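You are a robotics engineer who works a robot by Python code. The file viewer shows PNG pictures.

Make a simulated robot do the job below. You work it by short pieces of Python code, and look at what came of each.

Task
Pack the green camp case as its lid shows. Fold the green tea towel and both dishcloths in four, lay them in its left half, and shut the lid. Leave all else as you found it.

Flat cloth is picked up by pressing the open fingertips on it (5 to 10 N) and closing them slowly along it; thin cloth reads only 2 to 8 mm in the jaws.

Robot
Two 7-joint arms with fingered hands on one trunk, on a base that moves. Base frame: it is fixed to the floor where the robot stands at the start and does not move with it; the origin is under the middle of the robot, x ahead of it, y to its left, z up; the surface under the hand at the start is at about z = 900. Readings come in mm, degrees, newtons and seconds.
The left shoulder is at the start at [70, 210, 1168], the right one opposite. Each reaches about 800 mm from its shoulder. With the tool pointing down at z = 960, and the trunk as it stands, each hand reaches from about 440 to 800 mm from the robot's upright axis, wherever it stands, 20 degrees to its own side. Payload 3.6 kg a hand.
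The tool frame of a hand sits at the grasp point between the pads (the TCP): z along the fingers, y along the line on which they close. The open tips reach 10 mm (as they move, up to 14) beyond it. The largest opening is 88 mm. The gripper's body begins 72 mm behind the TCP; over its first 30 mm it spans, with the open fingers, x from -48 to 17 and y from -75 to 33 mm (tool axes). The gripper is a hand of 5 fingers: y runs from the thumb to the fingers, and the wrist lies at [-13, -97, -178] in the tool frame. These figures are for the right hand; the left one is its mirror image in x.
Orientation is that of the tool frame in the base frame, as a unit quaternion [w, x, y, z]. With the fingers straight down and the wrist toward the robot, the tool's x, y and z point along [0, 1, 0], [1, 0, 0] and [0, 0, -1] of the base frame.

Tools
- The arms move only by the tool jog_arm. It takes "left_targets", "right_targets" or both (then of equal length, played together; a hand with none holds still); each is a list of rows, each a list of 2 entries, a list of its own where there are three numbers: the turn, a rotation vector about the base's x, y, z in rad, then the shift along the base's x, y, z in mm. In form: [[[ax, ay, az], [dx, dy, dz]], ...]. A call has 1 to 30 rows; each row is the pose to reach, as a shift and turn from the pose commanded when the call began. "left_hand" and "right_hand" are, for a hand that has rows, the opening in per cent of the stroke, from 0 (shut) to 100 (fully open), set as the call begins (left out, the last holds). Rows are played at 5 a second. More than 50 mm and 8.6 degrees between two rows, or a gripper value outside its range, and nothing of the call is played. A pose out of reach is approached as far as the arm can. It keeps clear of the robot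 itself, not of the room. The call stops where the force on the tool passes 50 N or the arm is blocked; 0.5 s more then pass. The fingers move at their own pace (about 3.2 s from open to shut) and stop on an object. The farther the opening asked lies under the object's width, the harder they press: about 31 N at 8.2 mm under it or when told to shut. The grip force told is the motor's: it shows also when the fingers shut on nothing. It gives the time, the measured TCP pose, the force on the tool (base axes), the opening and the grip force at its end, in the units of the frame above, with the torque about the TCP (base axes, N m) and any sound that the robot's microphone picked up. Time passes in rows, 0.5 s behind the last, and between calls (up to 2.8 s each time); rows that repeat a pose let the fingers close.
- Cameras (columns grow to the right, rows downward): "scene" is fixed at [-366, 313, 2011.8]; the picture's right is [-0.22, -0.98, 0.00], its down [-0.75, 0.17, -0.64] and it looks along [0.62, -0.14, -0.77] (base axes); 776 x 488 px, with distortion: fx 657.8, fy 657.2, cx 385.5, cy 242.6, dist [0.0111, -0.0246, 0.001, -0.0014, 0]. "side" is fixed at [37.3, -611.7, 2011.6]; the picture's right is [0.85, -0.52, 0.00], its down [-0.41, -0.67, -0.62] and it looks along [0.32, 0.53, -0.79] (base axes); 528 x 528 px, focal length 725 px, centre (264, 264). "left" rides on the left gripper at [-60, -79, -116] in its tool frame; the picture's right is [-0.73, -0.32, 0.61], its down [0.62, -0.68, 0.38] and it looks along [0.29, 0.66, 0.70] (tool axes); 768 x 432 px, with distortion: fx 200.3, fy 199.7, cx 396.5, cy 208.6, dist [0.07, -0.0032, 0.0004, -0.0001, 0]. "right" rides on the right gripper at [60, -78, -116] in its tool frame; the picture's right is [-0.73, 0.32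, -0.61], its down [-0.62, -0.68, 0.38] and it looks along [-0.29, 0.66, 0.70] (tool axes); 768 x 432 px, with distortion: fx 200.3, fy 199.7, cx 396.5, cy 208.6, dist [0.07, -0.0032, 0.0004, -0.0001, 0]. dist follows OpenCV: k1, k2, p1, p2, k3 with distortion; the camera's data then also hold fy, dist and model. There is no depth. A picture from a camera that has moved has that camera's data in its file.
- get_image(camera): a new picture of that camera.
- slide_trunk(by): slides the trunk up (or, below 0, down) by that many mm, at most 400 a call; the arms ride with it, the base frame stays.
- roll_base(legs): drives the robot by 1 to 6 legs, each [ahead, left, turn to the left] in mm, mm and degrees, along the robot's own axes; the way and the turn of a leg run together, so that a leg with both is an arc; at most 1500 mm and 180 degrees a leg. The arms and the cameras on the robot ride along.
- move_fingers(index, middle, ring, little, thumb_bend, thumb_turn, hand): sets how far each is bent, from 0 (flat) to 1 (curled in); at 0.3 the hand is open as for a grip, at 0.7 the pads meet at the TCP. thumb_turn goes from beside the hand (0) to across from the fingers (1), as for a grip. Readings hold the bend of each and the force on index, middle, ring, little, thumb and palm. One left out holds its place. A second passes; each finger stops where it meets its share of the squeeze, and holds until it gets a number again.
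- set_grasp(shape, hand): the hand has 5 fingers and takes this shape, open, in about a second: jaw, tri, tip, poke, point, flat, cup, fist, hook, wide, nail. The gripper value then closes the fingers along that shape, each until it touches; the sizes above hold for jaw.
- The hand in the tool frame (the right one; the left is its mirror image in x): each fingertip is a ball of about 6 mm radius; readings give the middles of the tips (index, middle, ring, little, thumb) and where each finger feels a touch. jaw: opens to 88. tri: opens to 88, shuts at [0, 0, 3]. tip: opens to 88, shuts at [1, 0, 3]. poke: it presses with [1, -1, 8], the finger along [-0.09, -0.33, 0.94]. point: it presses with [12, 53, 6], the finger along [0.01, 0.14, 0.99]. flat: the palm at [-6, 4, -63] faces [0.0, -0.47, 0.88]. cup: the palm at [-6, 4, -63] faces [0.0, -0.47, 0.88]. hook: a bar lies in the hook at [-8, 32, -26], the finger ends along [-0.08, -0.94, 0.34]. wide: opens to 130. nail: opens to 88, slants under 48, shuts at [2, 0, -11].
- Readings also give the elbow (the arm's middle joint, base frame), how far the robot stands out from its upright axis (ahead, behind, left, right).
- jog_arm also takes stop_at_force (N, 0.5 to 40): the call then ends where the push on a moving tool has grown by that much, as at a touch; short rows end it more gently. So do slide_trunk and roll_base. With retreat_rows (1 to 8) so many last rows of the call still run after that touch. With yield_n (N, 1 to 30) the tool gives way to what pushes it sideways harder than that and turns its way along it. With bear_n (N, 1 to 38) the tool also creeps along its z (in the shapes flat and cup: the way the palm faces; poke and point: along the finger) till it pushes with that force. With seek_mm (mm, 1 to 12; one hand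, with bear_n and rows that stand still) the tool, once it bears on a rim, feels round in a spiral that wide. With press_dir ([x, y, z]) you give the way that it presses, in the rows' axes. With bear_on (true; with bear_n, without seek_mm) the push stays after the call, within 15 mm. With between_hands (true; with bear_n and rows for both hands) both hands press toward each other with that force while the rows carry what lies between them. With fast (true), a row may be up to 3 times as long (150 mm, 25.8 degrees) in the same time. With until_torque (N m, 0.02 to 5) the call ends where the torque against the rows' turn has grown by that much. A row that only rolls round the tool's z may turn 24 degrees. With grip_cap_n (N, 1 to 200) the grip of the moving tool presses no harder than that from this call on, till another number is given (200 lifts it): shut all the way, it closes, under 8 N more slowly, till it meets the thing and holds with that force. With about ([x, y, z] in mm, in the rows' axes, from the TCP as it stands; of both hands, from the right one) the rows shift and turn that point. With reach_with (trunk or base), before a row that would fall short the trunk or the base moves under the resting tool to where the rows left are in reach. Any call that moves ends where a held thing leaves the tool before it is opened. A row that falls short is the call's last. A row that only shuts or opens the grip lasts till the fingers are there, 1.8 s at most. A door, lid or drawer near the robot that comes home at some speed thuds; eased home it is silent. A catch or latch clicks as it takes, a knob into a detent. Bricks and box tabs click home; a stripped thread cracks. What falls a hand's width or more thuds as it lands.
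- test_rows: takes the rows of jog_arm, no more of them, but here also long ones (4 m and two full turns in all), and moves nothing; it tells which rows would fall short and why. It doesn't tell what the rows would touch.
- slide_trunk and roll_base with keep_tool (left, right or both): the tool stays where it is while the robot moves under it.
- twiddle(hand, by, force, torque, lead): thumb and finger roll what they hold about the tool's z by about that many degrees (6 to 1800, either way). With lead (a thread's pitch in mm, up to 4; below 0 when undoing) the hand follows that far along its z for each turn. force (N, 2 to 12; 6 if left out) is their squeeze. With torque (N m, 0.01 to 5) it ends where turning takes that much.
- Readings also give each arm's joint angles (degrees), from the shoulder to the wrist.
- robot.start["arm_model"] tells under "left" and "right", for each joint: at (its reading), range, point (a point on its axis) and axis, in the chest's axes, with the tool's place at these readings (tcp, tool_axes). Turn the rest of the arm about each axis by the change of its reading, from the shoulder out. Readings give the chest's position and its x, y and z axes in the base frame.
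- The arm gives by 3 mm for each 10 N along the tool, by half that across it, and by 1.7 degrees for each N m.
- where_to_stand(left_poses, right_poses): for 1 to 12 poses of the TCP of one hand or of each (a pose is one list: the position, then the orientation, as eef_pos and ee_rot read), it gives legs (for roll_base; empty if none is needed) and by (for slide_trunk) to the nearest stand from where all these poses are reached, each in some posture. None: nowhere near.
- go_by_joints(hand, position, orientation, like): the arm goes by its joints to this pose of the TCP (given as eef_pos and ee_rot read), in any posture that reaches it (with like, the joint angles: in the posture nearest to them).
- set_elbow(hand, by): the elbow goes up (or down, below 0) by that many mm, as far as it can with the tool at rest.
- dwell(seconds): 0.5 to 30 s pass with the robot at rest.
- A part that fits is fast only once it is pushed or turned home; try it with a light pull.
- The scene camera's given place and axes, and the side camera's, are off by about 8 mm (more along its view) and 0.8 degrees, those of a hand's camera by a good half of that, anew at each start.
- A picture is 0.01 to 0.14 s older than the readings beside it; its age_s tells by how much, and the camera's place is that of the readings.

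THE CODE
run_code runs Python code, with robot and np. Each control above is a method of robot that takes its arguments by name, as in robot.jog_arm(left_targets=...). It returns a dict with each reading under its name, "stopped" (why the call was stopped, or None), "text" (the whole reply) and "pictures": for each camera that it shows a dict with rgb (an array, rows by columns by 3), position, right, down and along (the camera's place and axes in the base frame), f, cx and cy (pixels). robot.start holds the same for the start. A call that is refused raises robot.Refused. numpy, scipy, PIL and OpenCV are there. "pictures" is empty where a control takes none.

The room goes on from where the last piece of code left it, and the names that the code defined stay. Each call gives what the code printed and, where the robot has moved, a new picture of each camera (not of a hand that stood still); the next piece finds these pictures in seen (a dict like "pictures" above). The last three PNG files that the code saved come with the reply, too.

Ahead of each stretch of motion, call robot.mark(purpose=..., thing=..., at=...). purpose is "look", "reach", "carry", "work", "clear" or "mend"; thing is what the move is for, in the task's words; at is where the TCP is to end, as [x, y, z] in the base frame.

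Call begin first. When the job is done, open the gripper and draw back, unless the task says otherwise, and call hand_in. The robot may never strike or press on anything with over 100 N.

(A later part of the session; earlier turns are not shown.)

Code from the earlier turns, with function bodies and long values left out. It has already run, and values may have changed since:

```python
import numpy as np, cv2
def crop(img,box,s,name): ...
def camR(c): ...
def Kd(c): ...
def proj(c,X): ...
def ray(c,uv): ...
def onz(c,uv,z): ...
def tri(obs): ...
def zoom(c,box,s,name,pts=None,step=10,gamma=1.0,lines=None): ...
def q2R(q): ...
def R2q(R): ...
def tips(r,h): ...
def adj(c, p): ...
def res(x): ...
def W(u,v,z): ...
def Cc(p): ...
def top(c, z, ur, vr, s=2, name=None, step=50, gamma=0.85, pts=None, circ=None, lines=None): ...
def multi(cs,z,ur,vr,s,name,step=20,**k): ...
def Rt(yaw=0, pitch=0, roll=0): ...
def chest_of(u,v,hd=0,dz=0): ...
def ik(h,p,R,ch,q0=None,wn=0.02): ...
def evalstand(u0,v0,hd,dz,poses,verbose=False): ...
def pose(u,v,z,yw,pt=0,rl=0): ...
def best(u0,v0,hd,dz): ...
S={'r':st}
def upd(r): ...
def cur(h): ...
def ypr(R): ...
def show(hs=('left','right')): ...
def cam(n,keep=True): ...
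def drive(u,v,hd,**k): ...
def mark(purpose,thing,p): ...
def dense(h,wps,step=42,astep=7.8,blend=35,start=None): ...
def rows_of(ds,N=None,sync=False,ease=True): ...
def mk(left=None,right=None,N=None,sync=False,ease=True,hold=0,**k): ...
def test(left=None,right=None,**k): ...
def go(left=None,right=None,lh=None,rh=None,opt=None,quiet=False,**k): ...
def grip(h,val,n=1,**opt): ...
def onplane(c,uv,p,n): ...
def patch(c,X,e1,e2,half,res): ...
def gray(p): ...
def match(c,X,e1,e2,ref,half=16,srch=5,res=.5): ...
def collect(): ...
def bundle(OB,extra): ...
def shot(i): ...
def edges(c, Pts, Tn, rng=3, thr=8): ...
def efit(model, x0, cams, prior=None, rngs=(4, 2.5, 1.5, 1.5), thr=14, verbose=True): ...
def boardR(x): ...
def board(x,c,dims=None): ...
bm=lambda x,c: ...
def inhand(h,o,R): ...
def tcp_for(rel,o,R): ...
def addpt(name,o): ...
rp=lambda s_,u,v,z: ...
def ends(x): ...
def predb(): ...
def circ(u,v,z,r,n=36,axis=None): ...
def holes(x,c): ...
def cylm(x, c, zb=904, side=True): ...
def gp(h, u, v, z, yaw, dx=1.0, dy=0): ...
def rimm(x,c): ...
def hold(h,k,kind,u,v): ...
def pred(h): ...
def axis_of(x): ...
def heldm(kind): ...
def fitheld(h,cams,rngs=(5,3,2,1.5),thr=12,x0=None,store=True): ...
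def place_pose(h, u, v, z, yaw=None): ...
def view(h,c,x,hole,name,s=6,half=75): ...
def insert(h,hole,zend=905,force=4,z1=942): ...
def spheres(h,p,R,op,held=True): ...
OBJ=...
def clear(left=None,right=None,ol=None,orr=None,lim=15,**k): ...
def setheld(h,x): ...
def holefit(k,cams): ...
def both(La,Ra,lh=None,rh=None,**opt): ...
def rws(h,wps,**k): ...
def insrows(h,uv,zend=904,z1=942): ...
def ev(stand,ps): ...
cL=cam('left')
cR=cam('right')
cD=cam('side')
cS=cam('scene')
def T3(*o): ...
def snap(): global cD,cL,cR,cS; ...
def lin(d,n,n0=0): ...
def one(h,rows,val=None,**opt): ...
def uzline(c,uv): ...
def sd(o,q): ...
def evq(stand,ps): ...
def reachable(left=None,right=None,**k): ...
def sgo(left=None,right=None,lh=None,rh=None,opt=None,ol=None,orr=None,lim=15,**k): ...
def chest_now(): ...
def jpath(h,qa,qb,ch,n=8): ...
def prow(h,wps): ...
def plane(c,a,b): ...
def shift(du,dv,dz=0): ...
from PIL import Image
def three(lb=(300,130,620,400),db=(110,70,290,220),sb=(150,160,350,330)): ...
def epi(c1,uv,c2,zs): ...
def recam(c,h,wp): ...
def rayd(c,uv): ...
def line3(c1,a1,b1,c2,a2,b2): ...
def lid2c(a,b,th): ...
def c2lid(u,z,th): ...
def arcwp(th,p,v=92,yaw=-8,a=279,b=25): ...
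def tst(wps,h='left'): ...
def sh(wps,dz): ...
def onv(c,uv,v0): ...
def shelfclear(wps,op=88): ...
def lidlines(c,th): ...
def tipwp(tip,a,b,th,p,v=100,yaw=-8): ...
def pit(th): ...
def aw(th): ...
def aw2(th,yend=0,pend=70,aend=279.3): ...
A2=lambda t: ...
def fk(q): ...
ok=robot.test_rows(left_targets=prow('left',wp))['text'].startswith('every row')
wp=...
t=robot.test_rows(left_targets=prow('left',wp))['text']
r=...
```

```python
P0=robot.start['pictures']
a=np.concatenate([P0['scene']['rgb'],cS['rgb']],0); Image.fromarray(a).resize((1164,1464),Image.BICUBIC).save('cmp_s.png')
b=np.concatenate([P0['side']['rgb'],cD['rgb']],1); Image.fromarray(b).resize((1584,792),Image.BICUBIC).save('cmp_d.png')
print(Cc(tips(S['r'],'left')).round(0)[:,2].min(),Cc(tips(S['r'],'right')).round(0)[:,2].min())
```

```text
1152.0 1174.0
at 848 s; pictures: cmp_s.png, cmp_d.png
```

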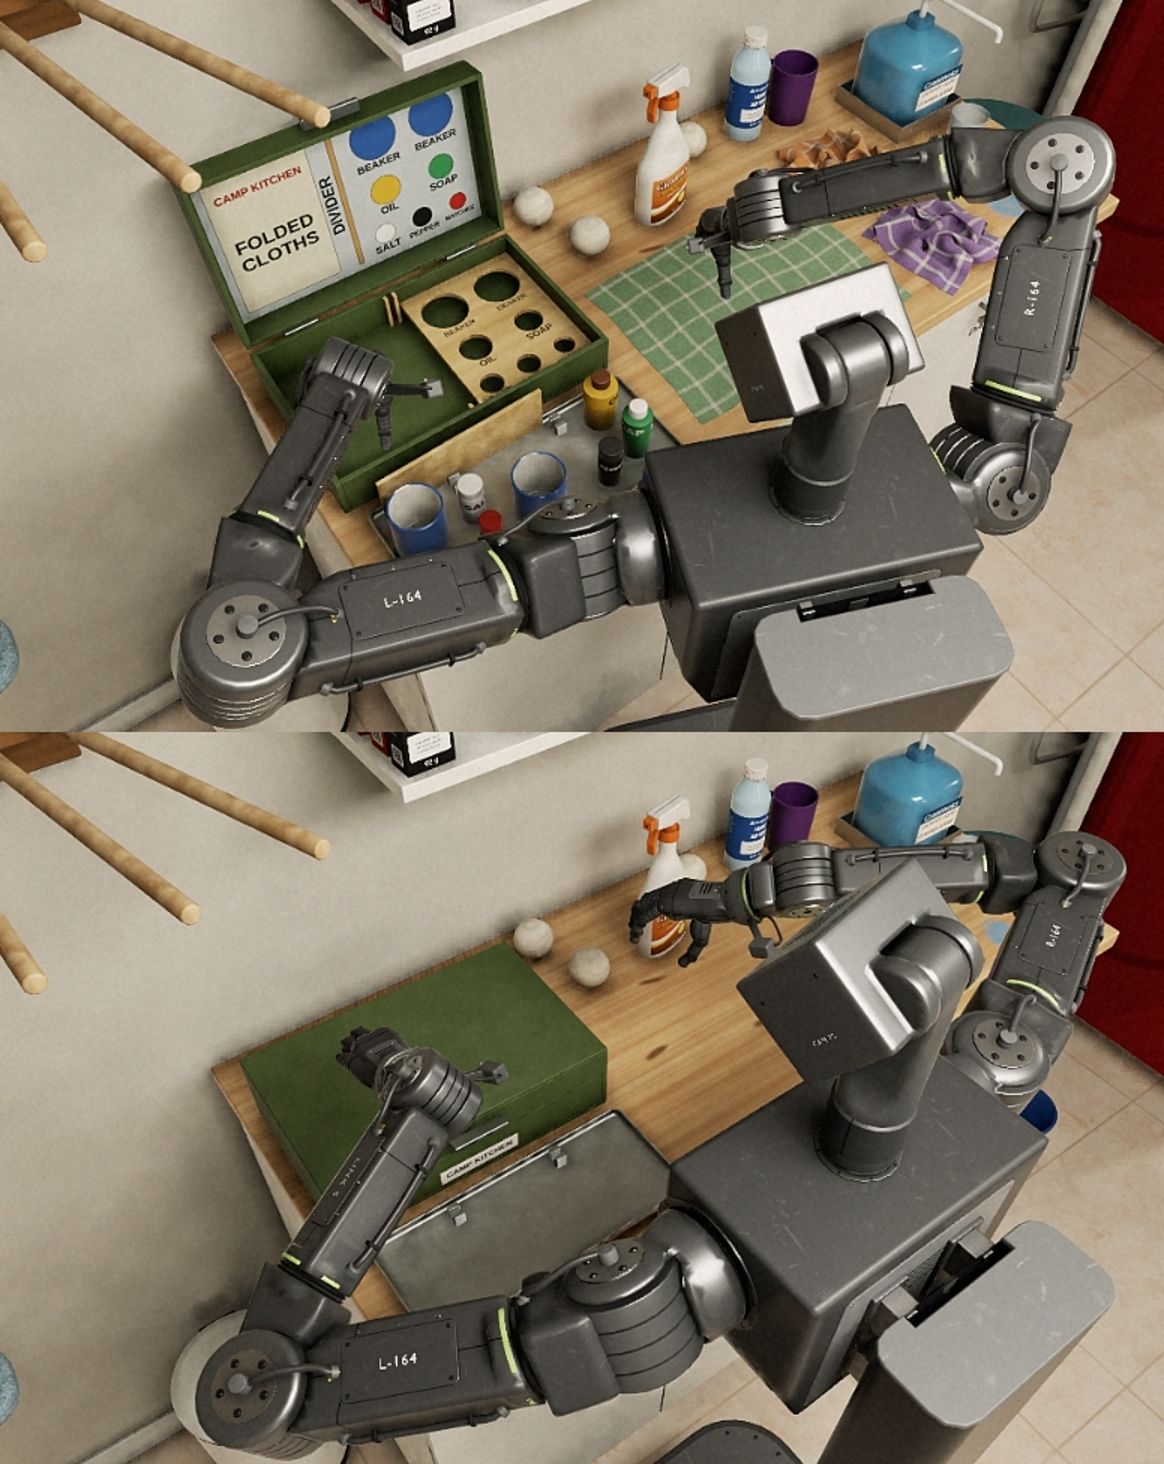

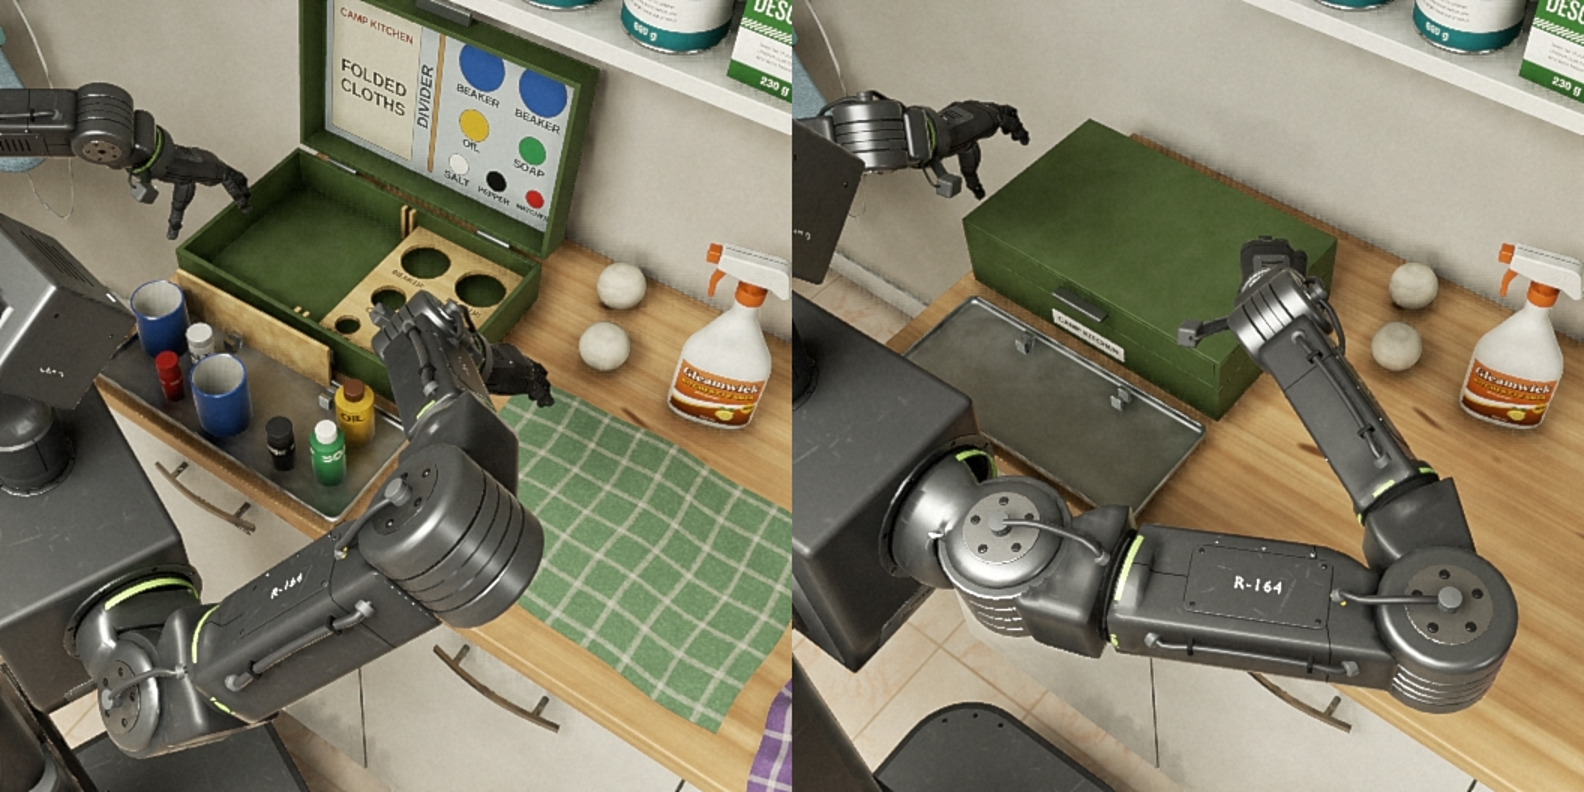

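Request:
hand_in()

```text
Handed in.
```

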